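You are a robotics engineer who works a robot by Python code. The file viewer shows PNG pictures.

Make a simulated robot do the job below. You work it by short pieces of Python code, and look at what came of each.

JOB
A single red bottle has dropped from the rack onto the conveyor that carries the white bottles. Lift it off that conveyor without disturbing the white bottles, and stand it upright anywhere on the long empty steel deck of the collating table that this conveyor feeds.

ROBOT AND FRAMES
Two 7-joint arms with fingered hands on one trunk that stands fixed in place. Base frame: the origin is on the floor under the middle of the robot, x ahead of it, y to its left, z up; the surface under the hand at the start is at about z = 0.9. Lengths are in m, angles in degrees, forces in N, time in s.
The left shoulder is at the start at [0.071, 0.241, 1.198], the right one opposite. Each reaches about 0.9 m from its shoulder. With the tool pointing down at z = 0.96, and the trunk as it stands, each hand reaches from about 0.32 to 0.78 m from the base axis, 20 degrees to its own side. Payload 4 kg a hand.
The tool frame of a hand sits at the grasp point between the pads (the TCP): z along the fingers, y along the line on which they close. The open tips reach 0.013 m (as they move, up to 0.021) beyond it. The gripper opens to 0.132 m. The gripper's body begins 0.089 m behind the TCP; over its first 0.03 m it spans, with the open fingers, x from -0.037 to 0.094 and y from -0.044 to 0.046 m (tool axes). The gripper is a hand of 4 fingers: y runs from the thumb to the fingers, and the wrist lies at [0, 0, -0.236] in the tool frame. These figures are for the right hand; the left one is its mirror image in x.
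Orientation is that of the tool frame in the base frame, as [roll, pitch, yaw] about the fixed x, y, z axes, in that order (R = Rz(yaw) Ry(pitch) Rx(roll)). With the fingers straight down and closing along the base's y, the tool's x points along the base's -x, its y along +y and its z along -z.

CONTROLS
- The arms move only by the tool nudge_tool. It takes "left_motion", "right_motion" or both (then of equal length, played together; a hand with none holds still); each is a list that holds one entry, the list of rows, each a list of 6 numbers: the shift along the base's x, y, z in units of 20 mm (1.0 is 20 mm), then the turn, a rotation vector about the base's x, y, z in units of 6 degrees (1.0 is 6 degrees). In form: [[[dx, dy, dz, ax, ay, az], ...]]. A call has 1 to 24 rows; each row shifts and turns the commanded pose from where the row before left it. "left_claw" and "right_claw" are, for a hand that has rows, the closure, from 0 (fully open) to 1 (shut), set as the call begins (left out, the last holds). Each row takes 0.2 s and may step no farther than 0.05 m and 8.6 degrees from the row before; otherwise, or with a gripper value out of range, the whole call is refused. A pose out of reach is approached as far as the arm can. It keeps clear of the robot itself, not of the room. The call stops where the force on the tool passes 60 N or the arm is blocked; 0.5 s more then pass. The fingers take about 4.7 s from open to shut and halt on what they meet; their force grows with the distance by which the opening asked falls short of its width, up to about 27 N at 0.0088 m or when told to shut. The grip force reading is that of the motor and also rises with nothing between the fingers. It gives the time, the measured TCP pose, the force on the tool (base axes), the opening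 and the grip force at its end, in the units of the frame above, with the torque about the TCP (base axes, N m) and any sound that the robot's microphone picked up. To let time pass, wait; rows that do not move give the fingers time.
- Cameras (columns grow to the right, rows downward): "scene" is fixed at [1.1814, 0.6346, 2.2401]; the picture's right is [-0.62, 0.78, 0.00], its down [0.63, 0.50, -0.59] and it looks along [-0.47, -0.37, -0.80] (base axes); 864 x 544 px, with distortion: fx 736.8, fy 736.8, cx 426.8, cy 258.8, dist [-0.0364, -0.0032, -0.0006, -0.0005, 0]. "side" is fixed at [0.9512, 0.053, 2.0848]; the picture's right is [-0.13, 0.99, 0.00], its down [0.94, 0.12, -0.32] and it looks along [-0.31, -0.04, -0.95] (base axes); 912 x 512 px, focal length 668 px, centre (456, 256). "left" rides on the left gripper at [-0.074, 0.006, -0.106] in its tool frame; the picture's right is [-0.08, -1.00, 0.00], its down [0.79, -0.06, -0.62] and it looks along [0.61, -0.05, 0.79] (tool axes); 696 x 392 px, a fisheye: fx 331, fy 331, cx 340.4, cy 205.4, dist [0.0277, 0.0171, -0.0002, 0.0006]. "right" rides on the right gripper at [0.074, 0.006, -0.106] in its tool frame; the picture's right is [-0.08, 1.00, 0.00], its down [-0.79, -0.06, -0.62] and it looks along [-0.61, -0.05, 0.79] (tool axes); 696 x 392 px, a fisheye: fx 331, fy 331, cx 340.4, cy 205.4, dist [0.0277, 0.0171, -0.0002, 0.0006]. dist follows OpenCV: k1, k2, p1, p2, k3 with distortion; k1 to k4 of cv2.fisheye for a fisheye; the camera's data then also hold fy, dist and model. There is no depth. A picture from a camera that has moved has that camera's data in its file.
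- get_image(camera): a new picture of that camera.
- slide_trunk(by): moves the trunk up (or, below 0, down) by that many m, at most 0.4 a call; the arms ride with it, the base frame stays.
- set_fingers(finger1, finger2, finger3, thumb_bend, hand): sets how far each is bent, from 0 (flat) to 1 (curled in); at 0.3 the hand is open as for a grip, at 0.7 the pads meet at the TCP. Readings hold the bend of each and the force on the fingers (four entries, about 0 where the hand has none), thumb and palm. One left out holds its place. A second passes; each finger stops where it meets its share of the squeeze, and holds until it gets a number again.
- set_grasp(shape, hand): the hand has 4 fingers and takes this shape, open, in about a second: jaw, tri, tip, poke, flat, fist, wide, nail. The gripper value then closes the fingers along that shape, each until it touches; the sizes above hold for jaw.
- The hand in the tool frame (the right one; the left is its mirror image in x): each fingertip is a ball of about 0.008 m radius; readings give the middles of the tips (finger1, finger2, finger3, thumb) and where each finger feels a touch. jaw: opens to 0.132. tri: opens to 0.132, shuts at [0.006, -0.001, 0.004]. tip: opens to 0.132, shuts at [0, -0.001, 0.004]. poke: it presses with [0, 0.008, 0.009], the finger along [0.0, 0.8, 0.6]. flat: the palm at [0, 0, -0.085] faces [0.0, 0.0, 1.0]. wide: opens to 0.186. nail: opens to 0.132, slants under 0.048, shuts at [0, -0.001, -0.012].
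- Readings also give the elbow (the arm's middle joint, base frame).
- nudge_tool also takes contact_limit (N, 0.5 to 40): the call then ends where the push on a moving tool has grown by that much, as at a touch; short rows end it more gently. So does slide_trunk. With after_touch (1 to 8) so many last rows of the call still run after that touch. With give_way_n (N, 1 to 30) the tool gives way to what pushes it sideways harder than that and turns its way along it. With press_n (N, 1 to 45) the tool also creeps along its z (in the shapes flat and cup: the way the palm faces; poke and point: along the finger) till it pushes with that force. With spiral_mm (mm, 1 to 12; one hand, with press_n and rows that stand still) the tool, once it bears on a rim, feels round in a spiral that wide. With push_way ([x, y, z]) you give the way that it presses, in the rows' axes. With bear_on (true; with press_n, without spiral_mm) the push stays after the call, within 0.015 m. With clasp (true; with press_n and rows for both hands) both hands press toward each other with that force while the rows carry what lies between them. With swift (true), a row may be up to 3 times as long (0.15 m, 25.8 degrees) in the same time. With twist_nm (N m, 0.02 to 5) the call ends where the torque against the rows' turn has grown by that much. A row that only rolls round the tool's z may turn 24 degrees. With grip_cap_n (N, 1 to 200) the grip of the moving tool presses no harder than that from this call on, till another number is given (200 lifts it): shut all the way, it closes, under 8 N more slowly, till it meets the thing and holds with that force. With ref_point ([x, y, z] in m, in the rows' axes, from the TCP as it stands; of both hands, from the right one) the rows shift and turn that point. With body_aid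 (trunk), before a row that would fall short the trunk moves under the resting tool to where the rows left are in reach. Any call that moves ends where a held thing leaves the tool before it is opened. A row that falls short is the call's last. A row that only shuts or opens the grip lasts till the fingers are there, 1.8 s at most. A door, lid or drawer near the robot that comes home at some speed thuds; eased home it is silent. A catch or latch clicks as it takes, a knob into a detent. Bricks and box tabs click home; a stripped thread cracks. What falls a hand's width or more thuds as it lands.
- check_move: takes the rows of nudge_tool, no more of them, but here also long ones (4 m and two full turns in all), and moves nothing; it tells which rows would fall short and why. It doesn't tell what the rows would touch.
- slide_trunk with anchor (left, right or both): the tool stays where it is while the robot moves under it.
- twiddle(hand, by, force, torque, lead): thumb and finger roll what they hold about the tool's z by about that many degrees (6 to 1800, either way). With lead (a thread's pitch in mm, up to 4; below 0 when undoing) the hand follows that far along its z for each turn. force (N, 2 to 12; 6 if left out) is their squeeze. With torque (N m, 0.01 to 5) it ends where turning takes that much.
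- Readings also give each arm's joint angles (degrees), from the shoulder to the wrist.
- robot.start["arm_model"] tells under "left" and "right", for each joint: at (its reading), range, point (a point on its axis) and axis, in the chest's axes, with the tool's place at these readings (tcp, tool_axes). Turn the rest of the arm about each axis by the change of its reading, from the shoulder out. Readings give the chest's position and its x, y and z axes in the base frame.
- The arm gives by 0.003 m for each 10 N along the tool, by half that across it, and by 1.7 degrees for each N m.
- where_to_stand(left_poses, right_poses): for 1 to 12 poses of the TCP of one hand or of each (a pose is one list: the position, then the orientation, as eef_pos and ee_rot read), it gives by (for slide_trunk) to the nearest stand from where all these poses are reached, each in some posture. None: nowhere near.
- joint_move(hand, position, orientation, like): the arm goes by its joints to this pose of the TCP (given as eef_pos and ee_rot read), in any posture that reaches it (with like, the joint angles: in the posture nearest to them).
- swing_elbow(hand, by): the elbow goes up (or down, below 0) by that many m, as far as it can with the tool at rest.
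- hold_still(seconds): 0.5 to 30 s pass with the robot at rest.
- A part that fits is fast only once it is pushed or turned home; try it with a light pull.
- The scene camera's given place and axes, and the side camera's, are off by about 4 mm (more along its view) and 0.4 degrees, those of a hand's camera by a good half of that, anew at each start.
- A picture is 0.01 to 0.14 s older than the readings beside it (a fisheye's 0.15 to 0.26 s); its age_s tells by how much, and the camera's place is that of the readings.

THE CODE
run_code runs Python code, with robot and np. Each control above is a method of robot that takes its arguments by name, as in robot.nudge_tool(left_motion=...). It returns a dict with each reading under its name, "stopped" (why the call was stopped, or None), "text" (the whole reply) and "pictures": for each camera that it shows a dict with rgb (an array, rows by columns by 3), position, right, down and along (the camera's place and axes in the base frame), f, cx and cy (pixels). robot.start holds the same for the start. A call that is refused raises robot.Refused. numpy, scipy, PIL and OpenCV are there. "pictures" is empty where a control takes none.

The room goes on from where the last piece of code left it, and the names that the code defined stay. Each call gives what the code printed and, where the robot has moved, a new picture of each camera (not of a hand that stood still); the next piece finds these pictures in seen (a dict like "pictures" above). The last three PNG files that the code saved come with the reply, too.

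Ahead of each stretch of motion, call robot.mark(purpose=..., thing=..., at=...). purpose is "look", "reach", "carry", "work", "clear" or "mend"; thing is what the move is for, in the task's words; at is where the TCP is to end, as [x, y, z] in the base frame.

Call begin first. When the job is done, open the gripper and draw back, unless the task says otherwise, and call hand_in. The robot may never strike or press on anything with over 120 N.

Request:
begin()

```text
The code runs in /workdir/runs/start0.
time: 0.0
left_eef_pos: [0.5481, 0.0974, 1.1965]
left_ee_rot: [180.0, 0.0, -180.0]
left_force: [0.4, 0.7, 0.8]
left_ft_torque: [0.01, 0.0, 0.0]
left_grip_width: 0.1317
left_grasp_force: 0.0
left_shape: jaw
left_bend: [0.3, 0.3, 0.3, 0.3]
left_finger forces: [0.0, 0.0, 0.0, 0.1, 0.1, 0.0]
left_fingertips: [[-0.0236, 0.0736, 0.0045], [0.0, 0.0745, 0.005], [0.0231, 0.0737, 0.005], [-0.0004, -0.0758, 0.0034]]
left_joint angles: [158.4, -9.1, 13.0, 77.9, 2.3, -74.6, 105.1]
left_elbow: [0.2442, 0.1792, 1.4899]
right_eef_pos: [0.4769, -0.3385, 1.1569]
right_ee_rot: [-180.0, 0.0, 180.0]
right_force: [0.1, 0.9, 0.0]
right_ft_torque: [0.0, 0.01, 0.01]
right_grip_width: 0.132
right_grasp_force: 0.0
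right_shape: jaw
right_bend: [0.3, 0.3, 0.3, 0.3]
right_finger forces: [0.1, 0.0, 0.0, 0.0, 0.0, 0.1]
right_fingertips: [[0.023, 0.0737, 0.0051], [0.0003, 0.0743, 0.005], [-0.023, 0.0743, 0.0047], [0.0003, -0.0749, 0.0043]]
right_joint angles: [168.2, 34.3, 14.8, 102.4, 141.5, 72.5, 110.1]
right_elbow: [0.1805, -0.4288, 1.4661]
trunk travel left (down, up): [-0.211, 0.14]
chest position: [0.0511, -0.0005, 1.1998]
chest axes: [[0.9969, 0.0, -0.0793], [0.0, 1.0, 0.0], [0.0793, 0.0, 0.9969]]
at 0 s; pictures: scene, right, left, side
```

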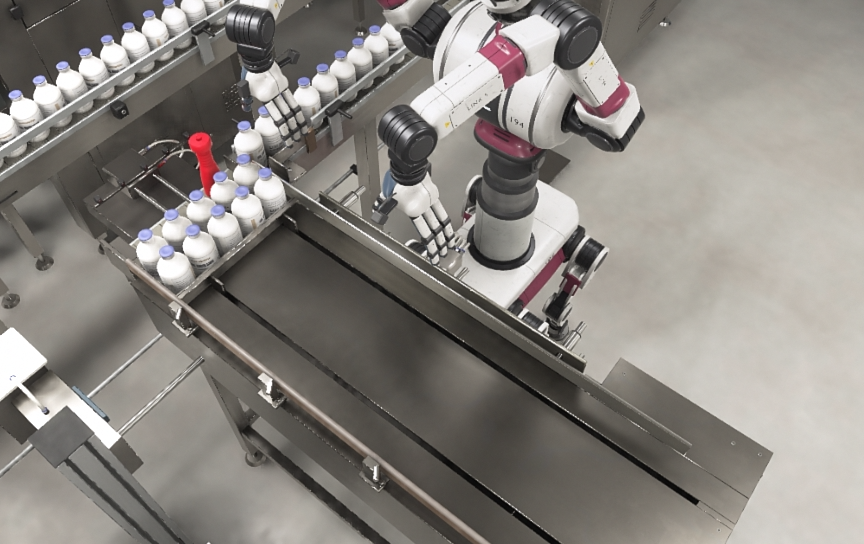

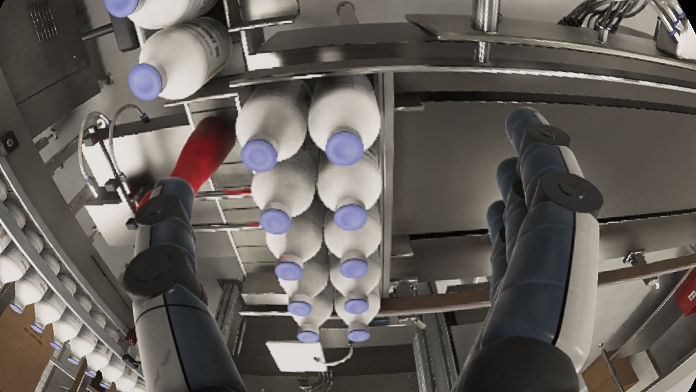

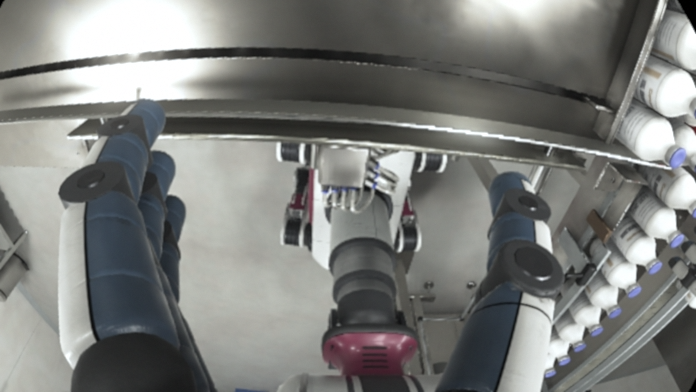

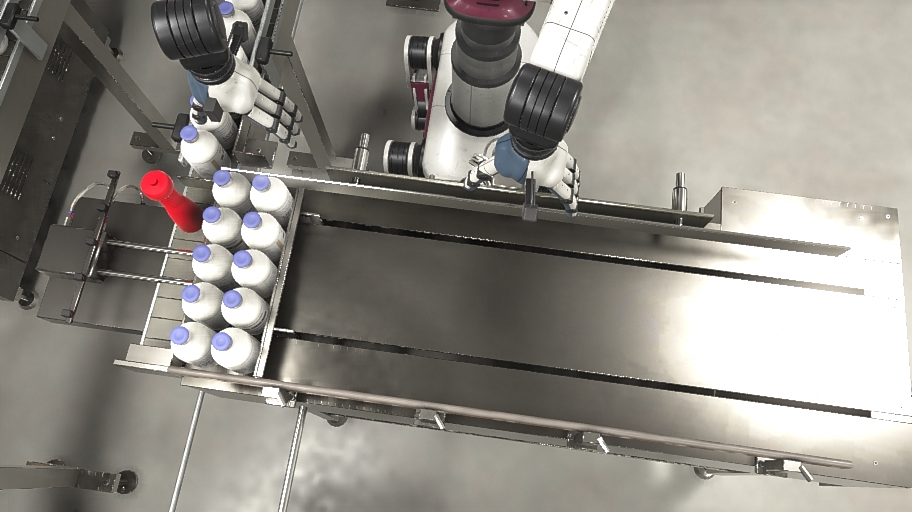

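```python
from PIL import Image
import cv2
print(robot.start.keys())
P=robot.start['pictures']
for k,v in P.items():
    print(k,{a:b for a,b in v.items() if a!='rgb'})
def crop(p,box,s,name):
    im=Image.fromarray(p['rgb']).crop(box); im=im.resize((im.width*s,im.height*s),Image.BICUBIC); im.save(name)
crop(P['scene'],(130,90,330,290),5,'a.png')
crop(P['side'],(100,110,300,310),5,'b.png')
crop(P['right'],(80,20,380,290),4,'c.png')
print(robot.start['arm_model'])
```

```text
dict_keys(['stopped', 'text', 'time', 'left_eef_pos', 'left_ee_rot', 'left_force', 'left_ft_torque', 'left_grip_width', 'left_grasp_force', 'left_shape', 'left_bend', 'left_finger forces', 'left_fingertips', 'left_joint angles', 'left_elbow', 'right_eef_pos', 'right_ee_rot', 'right_force', 'right_ft_torque', 'right_grip_width', 'right_grasp_force', 'right_shape', 'right_bend', 'right_finger forces', 'right_fingertips', 'right_joint angles', 'right_elbow', 'trunk travel left (down, up)', 'chest position', 'chest axes', 'pictures', 'arm_model'])
scene {'position': array([1.1814, 0.6346, 2.2401]), 'right': array([-0.6219,  0.7831,  0.    ]), 'down': array([ 0.6298,  0.5001, -0.5944]), 'along': array([-0.4655, -0.3696, -0.8042]), 'f': 736.8, 'cx': 426.8, 'cy': 258.8, 'fy': 736.8, 'dist': array([-0.0364, -0.0032, -0.0006, -0.0005,  0.    ]), 'model': 'radial', 'age_s': 0.096}
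right {'position': array([ 0.4024, -0.3331,  1.2634]), 'right': array([0.0769, 0.997 , 0.0013]), 'down': array([ 0.7859, -0.0615,  0.6153]), 'along': array([ 0.6135, -0.0463, -0.7883]), 'f': 331.0, 'cx': 340.4, 'cy': 205.4, 'fy': 331.0, 'dist': array([ 0.0277,  0.0171, -0.0002,  0.0006]), 'model': 'fisheye', 'age_s': 0.215}
left {'position': array([0.6217, 0.1032, 1.3011]), 'right': array([ 7.870e-02, -9.969e-01,  1.000e-04]), 'down': array([-0.7856, -0.0619,  0.6156]), 'along': array([-0.6138, -0.0486, -0.788 ]), 'f': 331.0, 'cx': 340.4, 'cy': 205.4, 'fy': 331.0, 'dist': array([ 0.0277,  0.0171, -0.0002,  0.0006]), 'model': 'fisheye', 'age_s': 0.231}
side {'position': array([0.9512, 0.053 , 2.0848]), 'right': array([-0.1295,  0.9916,  0.    ]), 'down': array([ 0.941 ,  0.1229, -0.3153]), 'along': array([-0.3127, -0.0408, -0.949 ]), 'f': 667.9, 'cx': 456.0, 'cy': 256.0, 'age_s': 0.111}
{'left': {'at': [158.37, -9.11, 13.05, 77.89, 2.31, -74.58, 105.1], 'range': [[-66.0, 170.0], [-23.0, 147.0], [-147.0, 147.0], [2.0, 144.0], [-164.0, 164.0], [-115.0, 115.0], [-172.0, 172.0]], 'point': [[0.02, 0.1702, 0.0], [0.02, 0.2412, 0.0], [0.0575, 0.2249, 0.0945], [0.1721, 0.18, 0.3031], [0.2734, 0.1513, 0.3135], [0.4778, 0.0972, 0.2724], [0.4822, 0.0972, 0.2175]], 'axis': [[0.0, -1.0, 0.0], [-0.9296, 0.0, 0.3686], [-0.3639, 0.1584, -0.9179], [0.2667, 0.9619, 0.0603], [-0.9489, 0.2511, 0.191], [-0.2597, -0.9655, -0.0207], [-0.0794, 0.0, 0.9968]], 'slides': [False, False, False, False, False, False, False], 'tcp': [0.4966, 0.0972, 0.0368], 'tool_axes': [[-0.9968, 0.0, -0.0794], [0.0, 1.0, 0.0], [0.0794, 0.0, -0.9968]]}, 'right': {'at': [168.18, 34.29, 14.83, 102.42, 141.47, 72.47, 110.07], 'range': [[-66.0, 170.0], [-23.0, 147.0], [-147.0, 147.0], [2.0, 144.0], [-164.0, 164.0], [-115.0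, 115.0], [-172.0, 172.0]], 'point': [[0.02, -0.1702, 0.0], [0.02, -0.2412, 0.0], [0.0374, -0.2992, 0.0833], [0.1078, -0.4281, 0.2758], [0.2121, -0.4102, 0.2762], [0.4095, -0.3396, 0.2268], [0.4139, -0.3396, 0.1719]], 'axis': [[0.0, -1.0, 0.0], [0.9788, 0.0, -0.2049], [0.1693, -0.5633, 0.8087], [-0.139, 0.7987, 0.5855], [0.9165, 0.3277, -0.2295], [-0.3425, 0.9392, -0.0264], [0.0787, 0.0007, -0.9969]], 'slides': [False, False, False, False, False, False, False], 'tcp': [0.4281, -0.3395, -0.0088], 'tool_axes': [[-0.9969, -0.0003, -0.0787], [-0.0004, 1.0, 0.0007], [0.0787, 0.0007, -0.9969]]}}
at 0 s; pictures: a.png, b.png, c.png
```

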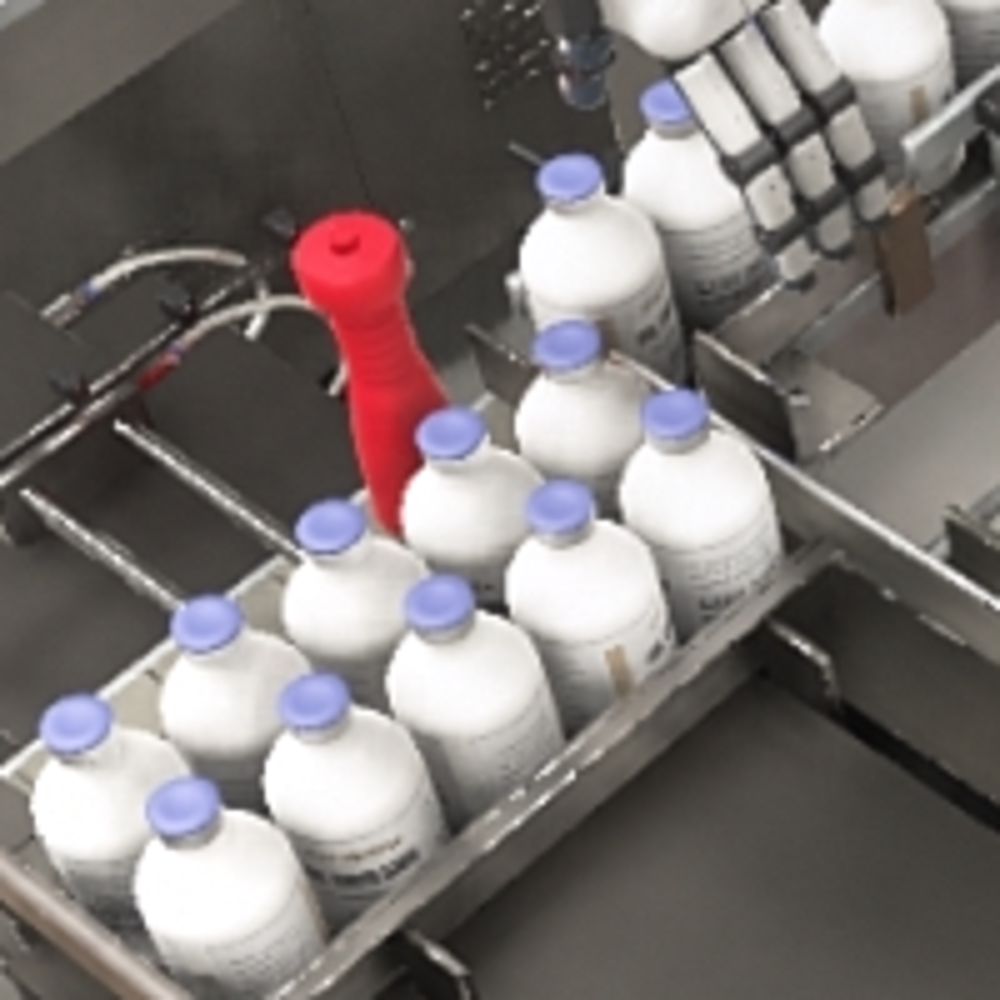

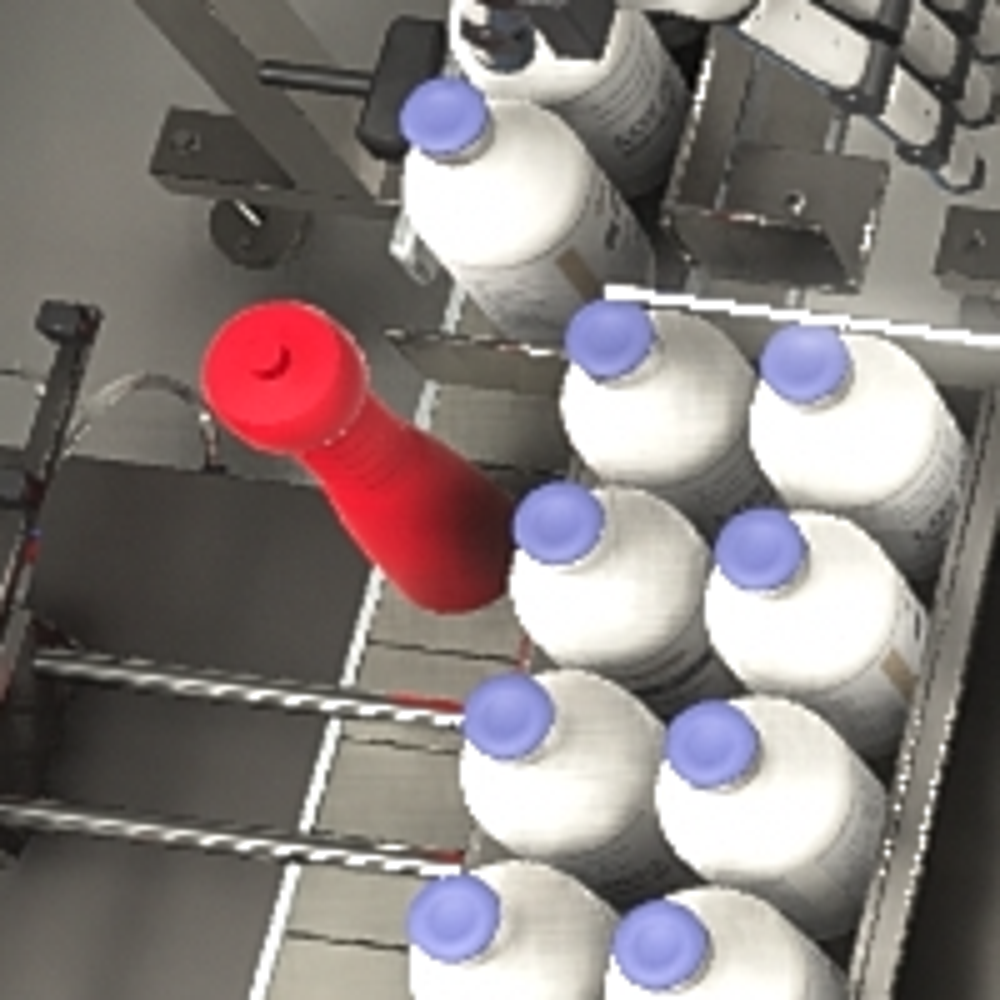

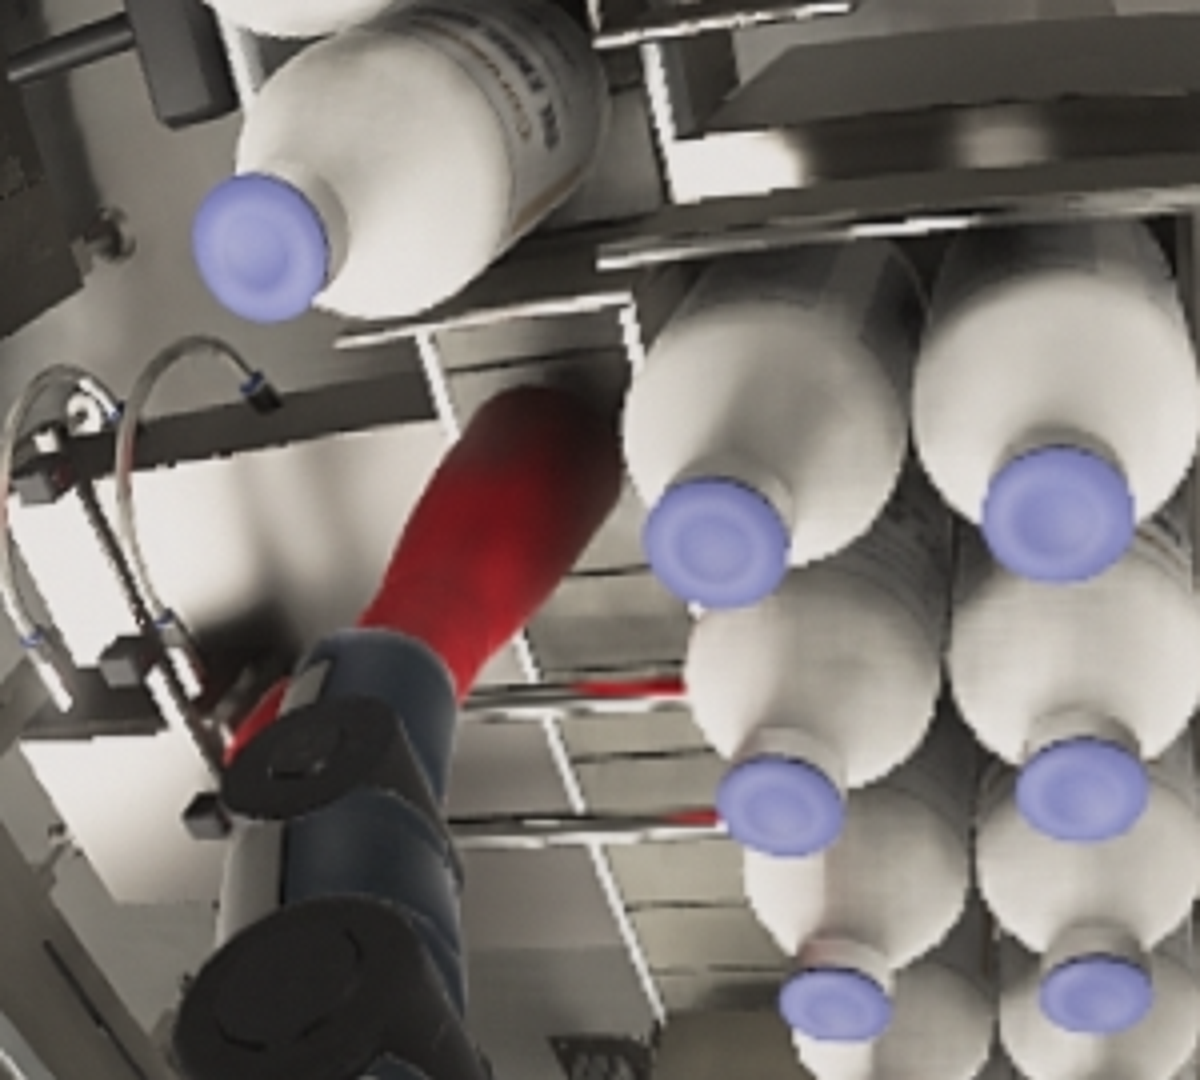

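```python
def K(p): return np.array([[p['f'],0,p['cx']],[0,p.get('fy',p['f']),p['cy']],[0,0,1.]])
def Rm(p): return np.array([p['right'],p['down'],p['along']]).T
def ray(p,uv):
    pt=np.array([[uv]],float)
    m=p.get('model')
    if m=='fisheye': n=cv2.fisheye.undistortPoints(pt,K(p),np.array(p['dist'],float))[0,0]
    elif m=='radial': n=cv2.undistortPoints(pt,K(p),np.array(p['dist'],float))[0,0]
    else: n=np.array([(uv[0]-p['cx'])/p['f'],(uv[1]-p['cy'])/p['f']])
    d=Rm(p)@np.array([n[0],n[1],1]); return np.array(p['position']),d/np.linalg.norm(d)
def proj(p,X):
    X=np.atleast_2d(X).astype(float); c=(X-p['position'])@Rm(p)
    m=p.get('model')
    if m=='fisheye': return cv2.fisheye.projectPoints(c[None],np.zeros(3),np.zeros(3),K(p),np.array(p['dist'],float))[0].reshape(-1,2)
    return cv2.projectPoints(c,np.zeros(3),np.zeros(3),K(p),np.array(p['dist'],float) if m=='radial' else None)[0].reshape(-1,2)
def tri(obs):
    A=np.zeros((3,3));b=np.zeros(3);rs=[ray(p,uv) for p,uv in obs]
    for o,d in rs:
        M=np.eye(3)-np.outer(d,d);A+=M;b+=M@o
    X=np.linalg.solve(A,b)
    return X.round(4),[round(float(np.linalg.norm(np.cross(X-o,d))),4) for o,d in rs]
def atz(p,uv,z):
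    o,d=ray(p,uv); return (o+d*(z-o[2])/d[2]).round(4)
A=lambda x,y:(P['scene'],(130+x/5-.5,90+y/5-.5))
B=lambda x,y:(P['side'],(100+x/5-.5,110+y/5-.5))
C=lambda x,y:(P['right'],(80+x/4-.5,20+y/4-.5))
print('red nub',tri([A(343,238),B(266,358)]))
print('red top',tri([A(346,248),B(272,365)]))
print('w1',tri([A(567,343),B(609,338),C(716,541)]),tri([A(567,343),B(609,338)]))
print('w2',tri([A(675,413),B(804,362),C(1058,513)]),tri([A(675,413),B(804,362)]))
print('w3',tri([A(450,432),B(557,521),C(780,805)]),tri([A(450,432),B(557,521)]))
print('w4',tri([A(560,504),B(760,547),C(1082,790)]),tri([A(560,504),B(760,547)]))
print('w5',tri([A(330,525),B(508,715),C(835,1005)]),tri([A(330,525),B(508,715)]))
print('w0',tri([A(569,176),B(444,116),C(260,247)]),tri([A(569,176),B(444,116)]))
crop(P['scene'],(180,150,580,450),3,'a.png')
crop(P['side'],(250,130,650,430),3,'b.png')
crop(P['right'],(340,0,696,330),3,'c.png')
```

```text
red nub (array([ 0.5668, -0.4943,  1.0959]), [0.0046, 0.0046])
red top (array([ 0.566 , -0.496 ,  1.0882]), [0.0046, 0.0046])
w1 (array([ 0.5221, -0.409 ,  1.0438]), [0.0065, 0.0029, 0.0043]) (array([ 0.5289, -0.4026,  1.0574]), [0.004, 0.004])
w2 (array([ 0.5217, -0.3413,  1.0436]), [0.0055, 0.0027, 0.0031]) (array([ 0.5274, -0.3366,  1.0542]), [0.0036, 0.0036])
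w3 (array([ 0.5906, -0.4104,  1.0424]), [0.007, 0.0037, 0.0047]) (array([ 0.5956, -0.4056,  1.0541]), [0.0047, 0.0047])
w4 (array([ 0.5902, -0.3412,  1.0431]), [0.0061, 0.0031, 0.0033]) (array([ 0.5954, -0.3365,  1.0543]), [0.0041, 0.0041])
w5 (array([ 0.6598, -0.4104,  1.0417]), [0.0072, 0.0041, 0.0045]) (array([ 0.6642, -0.4053,  1.0537]), [0.0051, 0.0051])
w0 (array([ 0.4482, -0.4852,  1.0459]), [0.0072, 0.0036, 0.0051]) (array([ 0.4574, -0.4761,  1.063 ]), [0.0043, 0.0043])
at 0 s; pictures: a.png, b.png, c.png
```

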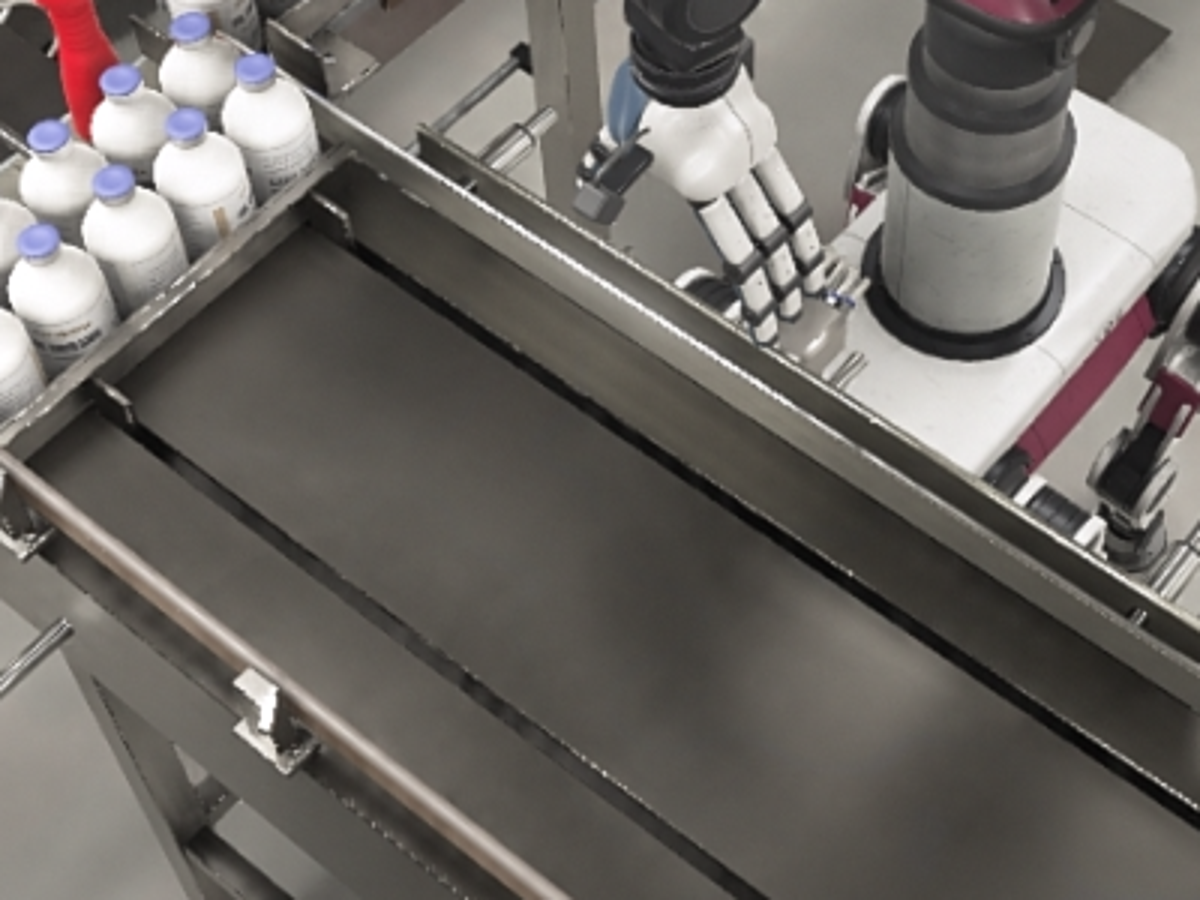

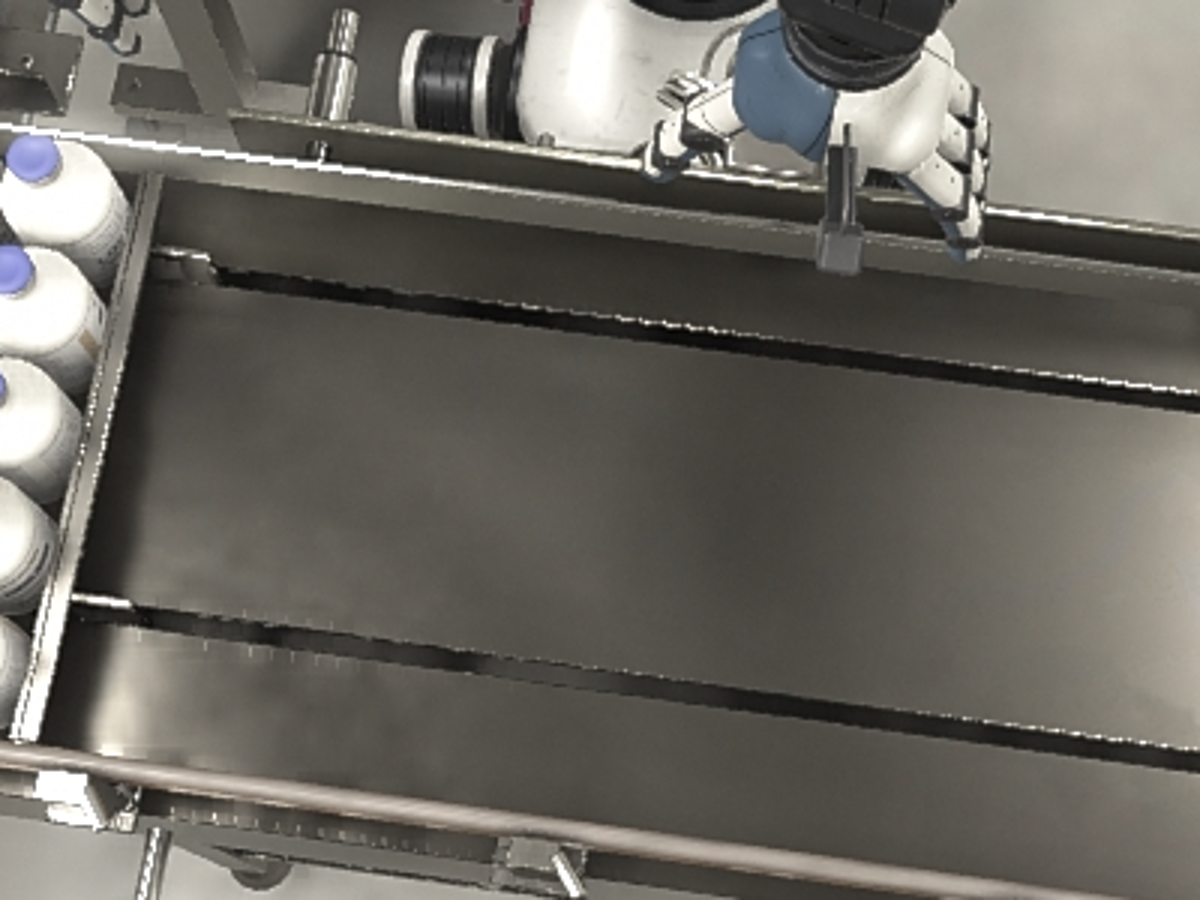

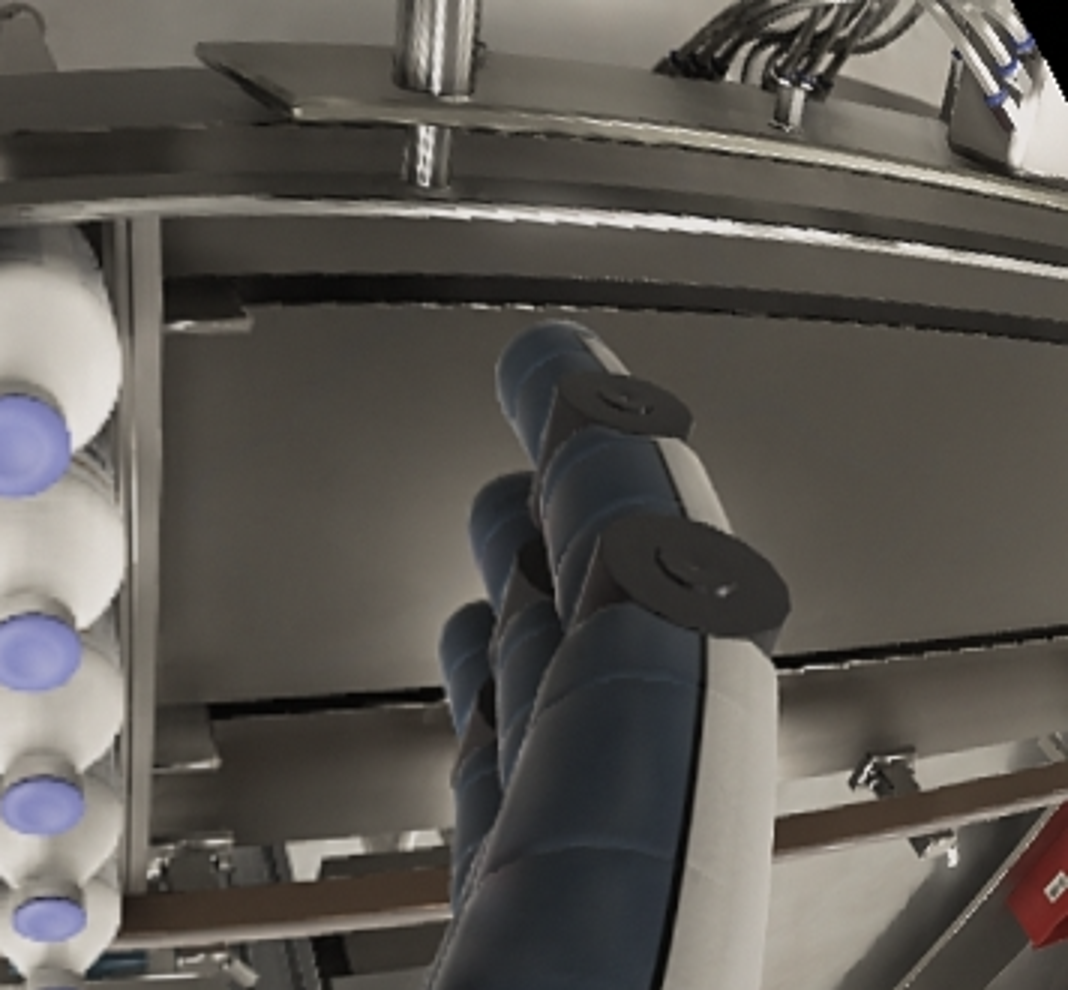

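```python
from scipy.optimize import least_squares
from scipy.spatial.transform import Rotation as Ro
from scipy import ndimage as ni
def caps(p,amin=25):
    im=p['rgb'].astype(int); m=(im[...,2]-im[...,0]>28)&(im[...,2]-im[...,1]>28)&(im[...,2]>110)
    l,n=ni.label(m); out=[]
    for i in range(1,n+1):
        ys,xs=np.nonzero(l==i)
        if len(xs)>amin: out.append((xs.mean(),ys.mean(),len(xs)))
    return np.array(out)
W=[[0.522+0.069*i,y,1.042] for i in range(5) for y in(-0.41,-0.341)]+[[0.448,-0.485,1.043]]
W=np.array(W)
obs=[]
for k in P:
    c=caps(P[k]); uv=proj(P[k],W)
    for i,u in enumerate(uv):
        d=np.linalg.norm(c[:,:2]-u,axis=1); j=d.argmin()
        if d[j]<9: obs.append((k,i,c[j,:2])); print(k,i,(c[j,:2]-u).round(1),c[j,2])
ks=list(P)
def adj(p,v):
    q=dict(p); R=Ro.from_rotvec(v[3:]).as_matrix()
    q['position']=p['position']+v[:3]
    for a in('right','down','along'): q[a]=R@p[a]
    return q
def res(x):
    Q={k:adj(P[k],x[6*i:6*i+6]) for i,k in enumerate(ks)}; X=x[24:].reshape(-1,3); r=[]
    for k,i,u in obs: r+=list((proj(Q[k],X[i])[0]-u)/0.7)
    for i,k in enumerate(ks):
        s=1 if k in('scene','side') else .55
        r+=list(x[6*i:6*i+3]/(.004*s))+list(x[6*i+3:6*i+6]/np.radians(.4*s))
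    r+=list((X[:10,2]-X[:10,2].mean())/.0005)
    return np.array(r)
s=least_squares(res,np.r_[np.zeros(24),W.ravel()],x_scale=0.003)
Q={k:adj(P[k],s.x[6*i:6*i+6]) for i,k in enumerate(ks)}
ADJ={k:s.x[6*i:6*i+6] for i,k in enumerate(ks)}
print(s.cost,s.x[:24].reshape(4,6).round(4),s.x[24:].reshape(-1,3).round(4))
A=lambda x,y:(Q['scene'],(130+x/5-.5,90+y/5-.5))
B=lambda x,y:(Q['side'],(100+x/5-.5,110+y/5-.5))
C=lambda x,y:(Q['right'],(80+x/4-.5,20+y/4-.5))
print('red nub',tri([A(343,238),B(266,358)]))
print('red top',tri([A(346,248),B(272,365)]))
print('cap edges',atz(*B(203,372),1.08),atz(*B(280,299),1.08))
print('base',atz(*B(445,612),0.9),atz(*C(535,385),0.9))
for uv in[(250+400/3,130+300/3),(250+400/3,130+652/3),(250+120/3,130+400/3)]: print(atz(Q['side'],uv,0.9))
for uv in[(180+500/3,150+352/3),(180+300/3,150+555/3)]: print(atz(Q['scene'],uv,0.9))
for uv in[(340+400/3,290/3),(340+350/3,700/3)]: print(atz(Q['right'],uv,0.9))
print(robot.where_to_stand(right_poses=[[0.56,-0.5,1.065,180,0,180],[0.56,-0.5,1.25,180,0,180],[0.64,-0.17,1.25,180,0,180],[0.64,-0.17,1.06,180,0,180]])['text'])
cur=np.array(robot.start['right_eef_pos'])
pts=np.array([cur,[0.56,-0.5,1.14],[0.56,-0.5,1.065],[0.56,-0.5,1.25],[0.64,-0.17,1.25],[0.64,-0.17,1.06]])
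print(robot.check_move(right_motion=[[list(d/0.02)+[0,0,0] for d in np.diff(pts,axis=0)]])['text'])
```

```text
scene 0 [-2.9 -0.3] 100.0
scene 1 [-2.8 -0.4] 105.0
scene 2 [-2.8 -0. ] 101.0
scene 3 [-2.8 -0.2] 114.0
scene 4 [-3.5 -0.1] 116.0
scene 5 [-3.2 -0. ] 119.0
scene 6 [-3.5  0.1] 121.0
scene 7 [-3.5 -0.1] 130.0
scene 8 [-3.9  0.1] 127.0
scene 9 [-3.8  0.3] 135.0
scene 10 [-3.4 -1.2] 96.0
right 0 [ 4.9 -1.8] 880.0
right 1 [ 2.3 -1.8] 990.0
right 2 [ 3.7 -2.5] 572.0
right 3 [ 2.5 -2.3] 639.0
right 4 [ 3.  -2.7] 371.0
right 5 [ 1.9 -2.3] 397.0
right 6 [ 2.5 -2.7] 238.0
right 7 [ 1.2 -2.6] 246.0
right 8 [ 2.1 -2.5] 159.0
right 9 [ 0.9 -1.9] 176.0
right 10 [ 3.5 -2.3] 929.0
left 1 [-2.7 -5.6] 219.0
side 0 [ 1.  -1.9] 217.0
side 1 [ 0.6 -1.6] 209.0
side 2 [ 0.8 -2. ] 233.0
side 3 [ 0.9 -1.7] 235.0
side 4 [ 0.9 -1.8] 237.0
side 5 [ 0.4 -1.7] 246.0
side 6 [ 0.9 -1.8] 255.0
side 7 [ 0.  -1.8] 262.0
side 8 [ 0.6 -1.8] 276.0
side 9 [-0.1 -1.6] 283.0
side 10 [-0.2 -2.7] 213.0
1.78597197208421 [[-0.0002  0.0003 -0.001   0.0047 -0.0009 -0.0022]
 [ 0.0004 -0.0003 -0.0002 -0.0007  0.0005 -0.0003]
 [-0.0009 -0.0001  0.0004 -0.0006  0.0008 -0.0012]
 [ 0.0017  0.0009  0.0003  0.0025 -0.0043  0.0025]] [[ 0.5242 -0.4081  1.0359]
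 [ 0.5242 -0.3398  1.0358]
 [ 0.5934 -0.4084  1.0359]
 [ 0.5936 -0.3392  1.0359]
 [ 0.663  -0.4085  1.0359]
 [ 0.6632 -0.3396  1.036 ]
 [ 0.7323 -0.4085  1.0359]
 [ 0.7323 -0.3402  1.0359]
 [ 0.8018 -0.4088  1.0359]
 [ 0.8022 -0.3403  1.036 ]
 [ 0.4485 -0.4864  1.036 ]]
red nub (array([ 0.563 , -0.5005,  1.0761]), [0.0001, 0.0001])
red top (array([ 0.5623, -0.502 ,  1.0685]), [0.0001, 0.0001])
cap edges [ 0.572  -0.5174  1.08  ] [ 0.5431 -0.4995  1.08  ]
base [ 0.5877 -0.5018  0.9   ] [ 0.5353 -0.4985  0.9   ]
[ 0.5351 -0.138   0.9   ]
[ 0.7556 -0.101   0.9   ]
[ 0.6233 -0.299   0.9   ]
[ 0.538  -0.0966  0.9   ]
[ 0.755  -0.0891  0.9   ]
[ 0.5345 -0.1853  0.9   ]
[ 0.7542 -0.1789  0.9   ]
by: 0.1
every row is in reach
right fingertips at the last pose, as now bent (base frame): [[0.617, -0.097, 1.055], [0.64, -0.097, 1.055], [0.663, -0.097, 1.055], [0.64, -0.246, 1.056]]
at 0 s; pictures: scene, side
```

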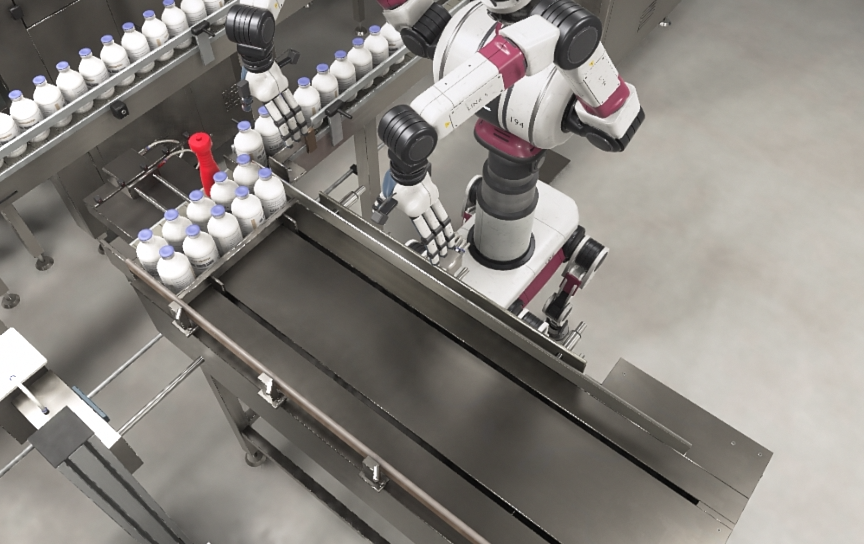

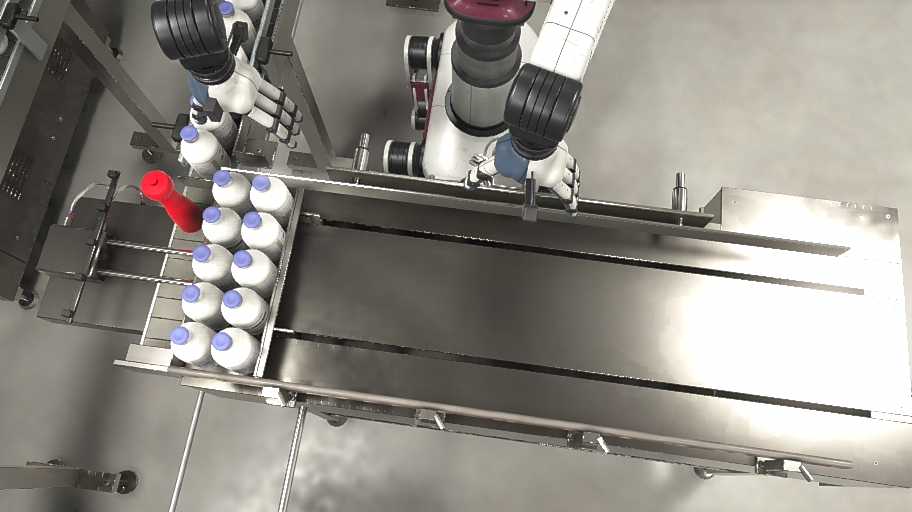

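```python
def rows_to(a,b,n):
    t=np.linspace(0,1,n+1); s=0.5*(3*t**2-2*t**3)+0.5*t
    pts=np.array(a)+np.outer(s,np.array(b)-np.array(a))
    return [[[float(v) for v in d/0.02]+[0,0,0] for d in np.diff(pts,axis=0)]]
def show(r):
    print('stopped',r['stopped'])
    print('\n'.join(l for l in r['text'].split('\n') if not l.startswith('left')))
robot.mark(purpose='reach',thing='red bottle',at=[0.562,-0.501,1.055])
cmd=np.array([0.562,-0.501,1.12])
r=robot.nudge_tool(right_motion=rows_to(cur,cmd,9),right_claw=0.3)
show(r)
```

```text
stopped None
time: 2.4
right_eef_pos: [0.5631, -0.5009, 1.1204]
right_ee_rot: [179.9, -0.1, 180.0]
right_force: [-0.4, 0.8, -0.6]
right_ft_torque: [0.02, 0.05, 0.02]
right_grip_width: 0.0908
right_grasp_force: 0.0
right_shape: jaw
right_bend: [0.42, 0.42, 0.42, 0.43]
right_finger forces: [0.0, 0.0, 0.0, 0.0, 0.0, 0.0]
right_fingertips: [[0.0235, 0.0547, 0.0067], [0.0002, 0.0541, 0.0058], [-0.0229, 0.0542, 0.0059], [0.0001, -0.0556, 0.0042]]
right_joint angles: [147.2, 44.1, 20.0, 68.9, 132.7, 81.6, 88.7]
right_elbow: [0.2488, -0.4728, 1.3818]
right joints allow a turn about the tool's z of: [100.0, -270.0]
trunk travel left (down, up): [-0.211, 0.14]
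chest position: [0.0498, -0.0006, 1.2006]
chest axes: [[0.997, 0.0, -0.0778], [0.0, 1.0, -0.0001], [0.0778, 0.0001, 0.997]]
at 2 s; pictures: scene, right, side
```

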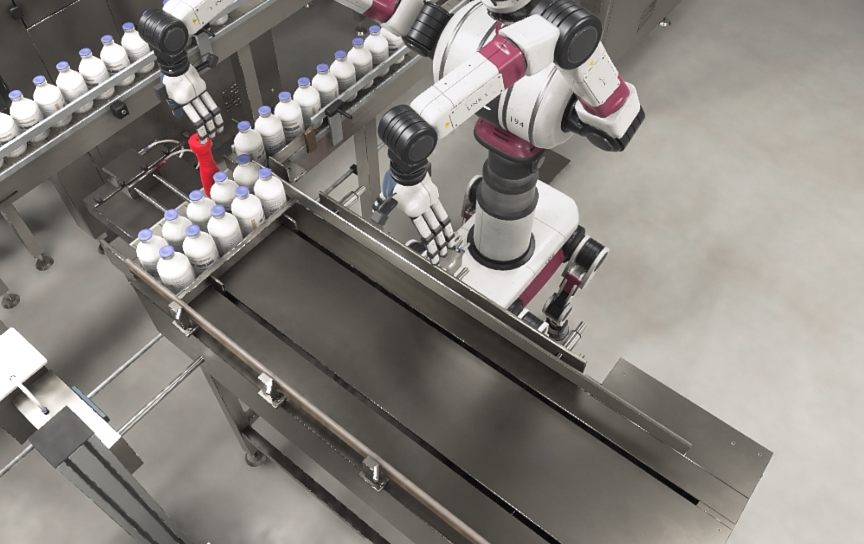

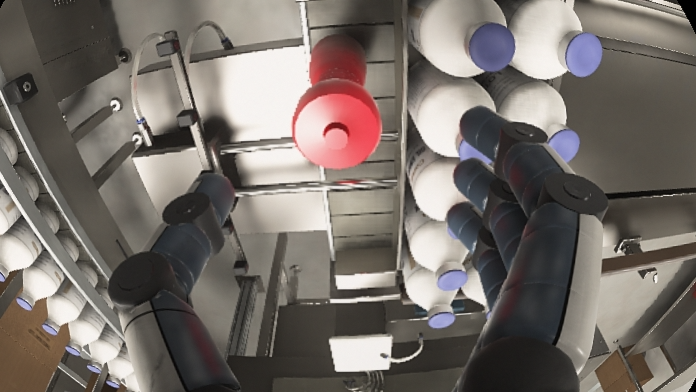

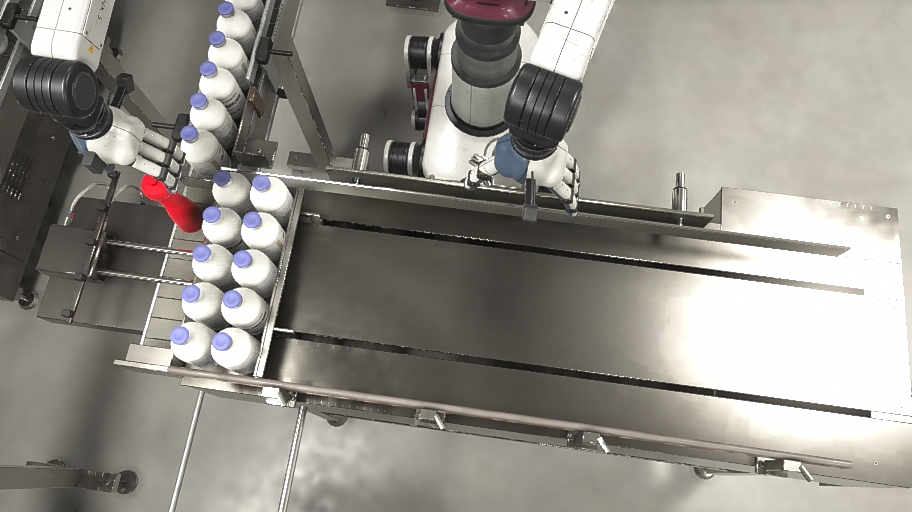

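```python
H=adj(seen['right'],ADJ['right'])
print(tri([A(343,238),B(266,358),(H,(335.5,138))]))
def circ(c,rad):
    t=np.linspace(0,2*np.pi,40); return np.array(c)+rad*np.c_[np.cos(t),np.sin(t),0*t]
def over(p,box,s,name,cs):
    im=Image.fromarray(p['rgb']).crop(box); im=np.array(im.resize((im.width*s,im.height*s),Image.BICUBIC))
    for (c,rad),col in zip(cs,[(0,255,0),(0,255,255),(255,255,0),(0,0,255)]):
        for u in (proj(p,circ(c,rad))+.5-box[:2])*s: cv2.circle(im,(int(u[0]),int(u[1])),2,col,-1)
    Image.fromarray(im).save(name)
cs=[([0.562,-0.501,1.066],.022),([0.562,-0.501,1.042],.022),([0.562,-0.501,0.9],.025),([0.562,-0.501,1.076],.005)]
over(H,(260,20,420,180),6,'a.png',cs)
over(Q['scene'],(170,120,250,200),12,'b.png',cs)
over(Q['side'],(130,160,210,240),12,'c.png',cs)
```

```text
(array([ 0.5629, -0.5022,  1.0752]), [0.0007, 0.0012, 0.0019])
at 2 s; pictures: a.png, b.png, c.png
```

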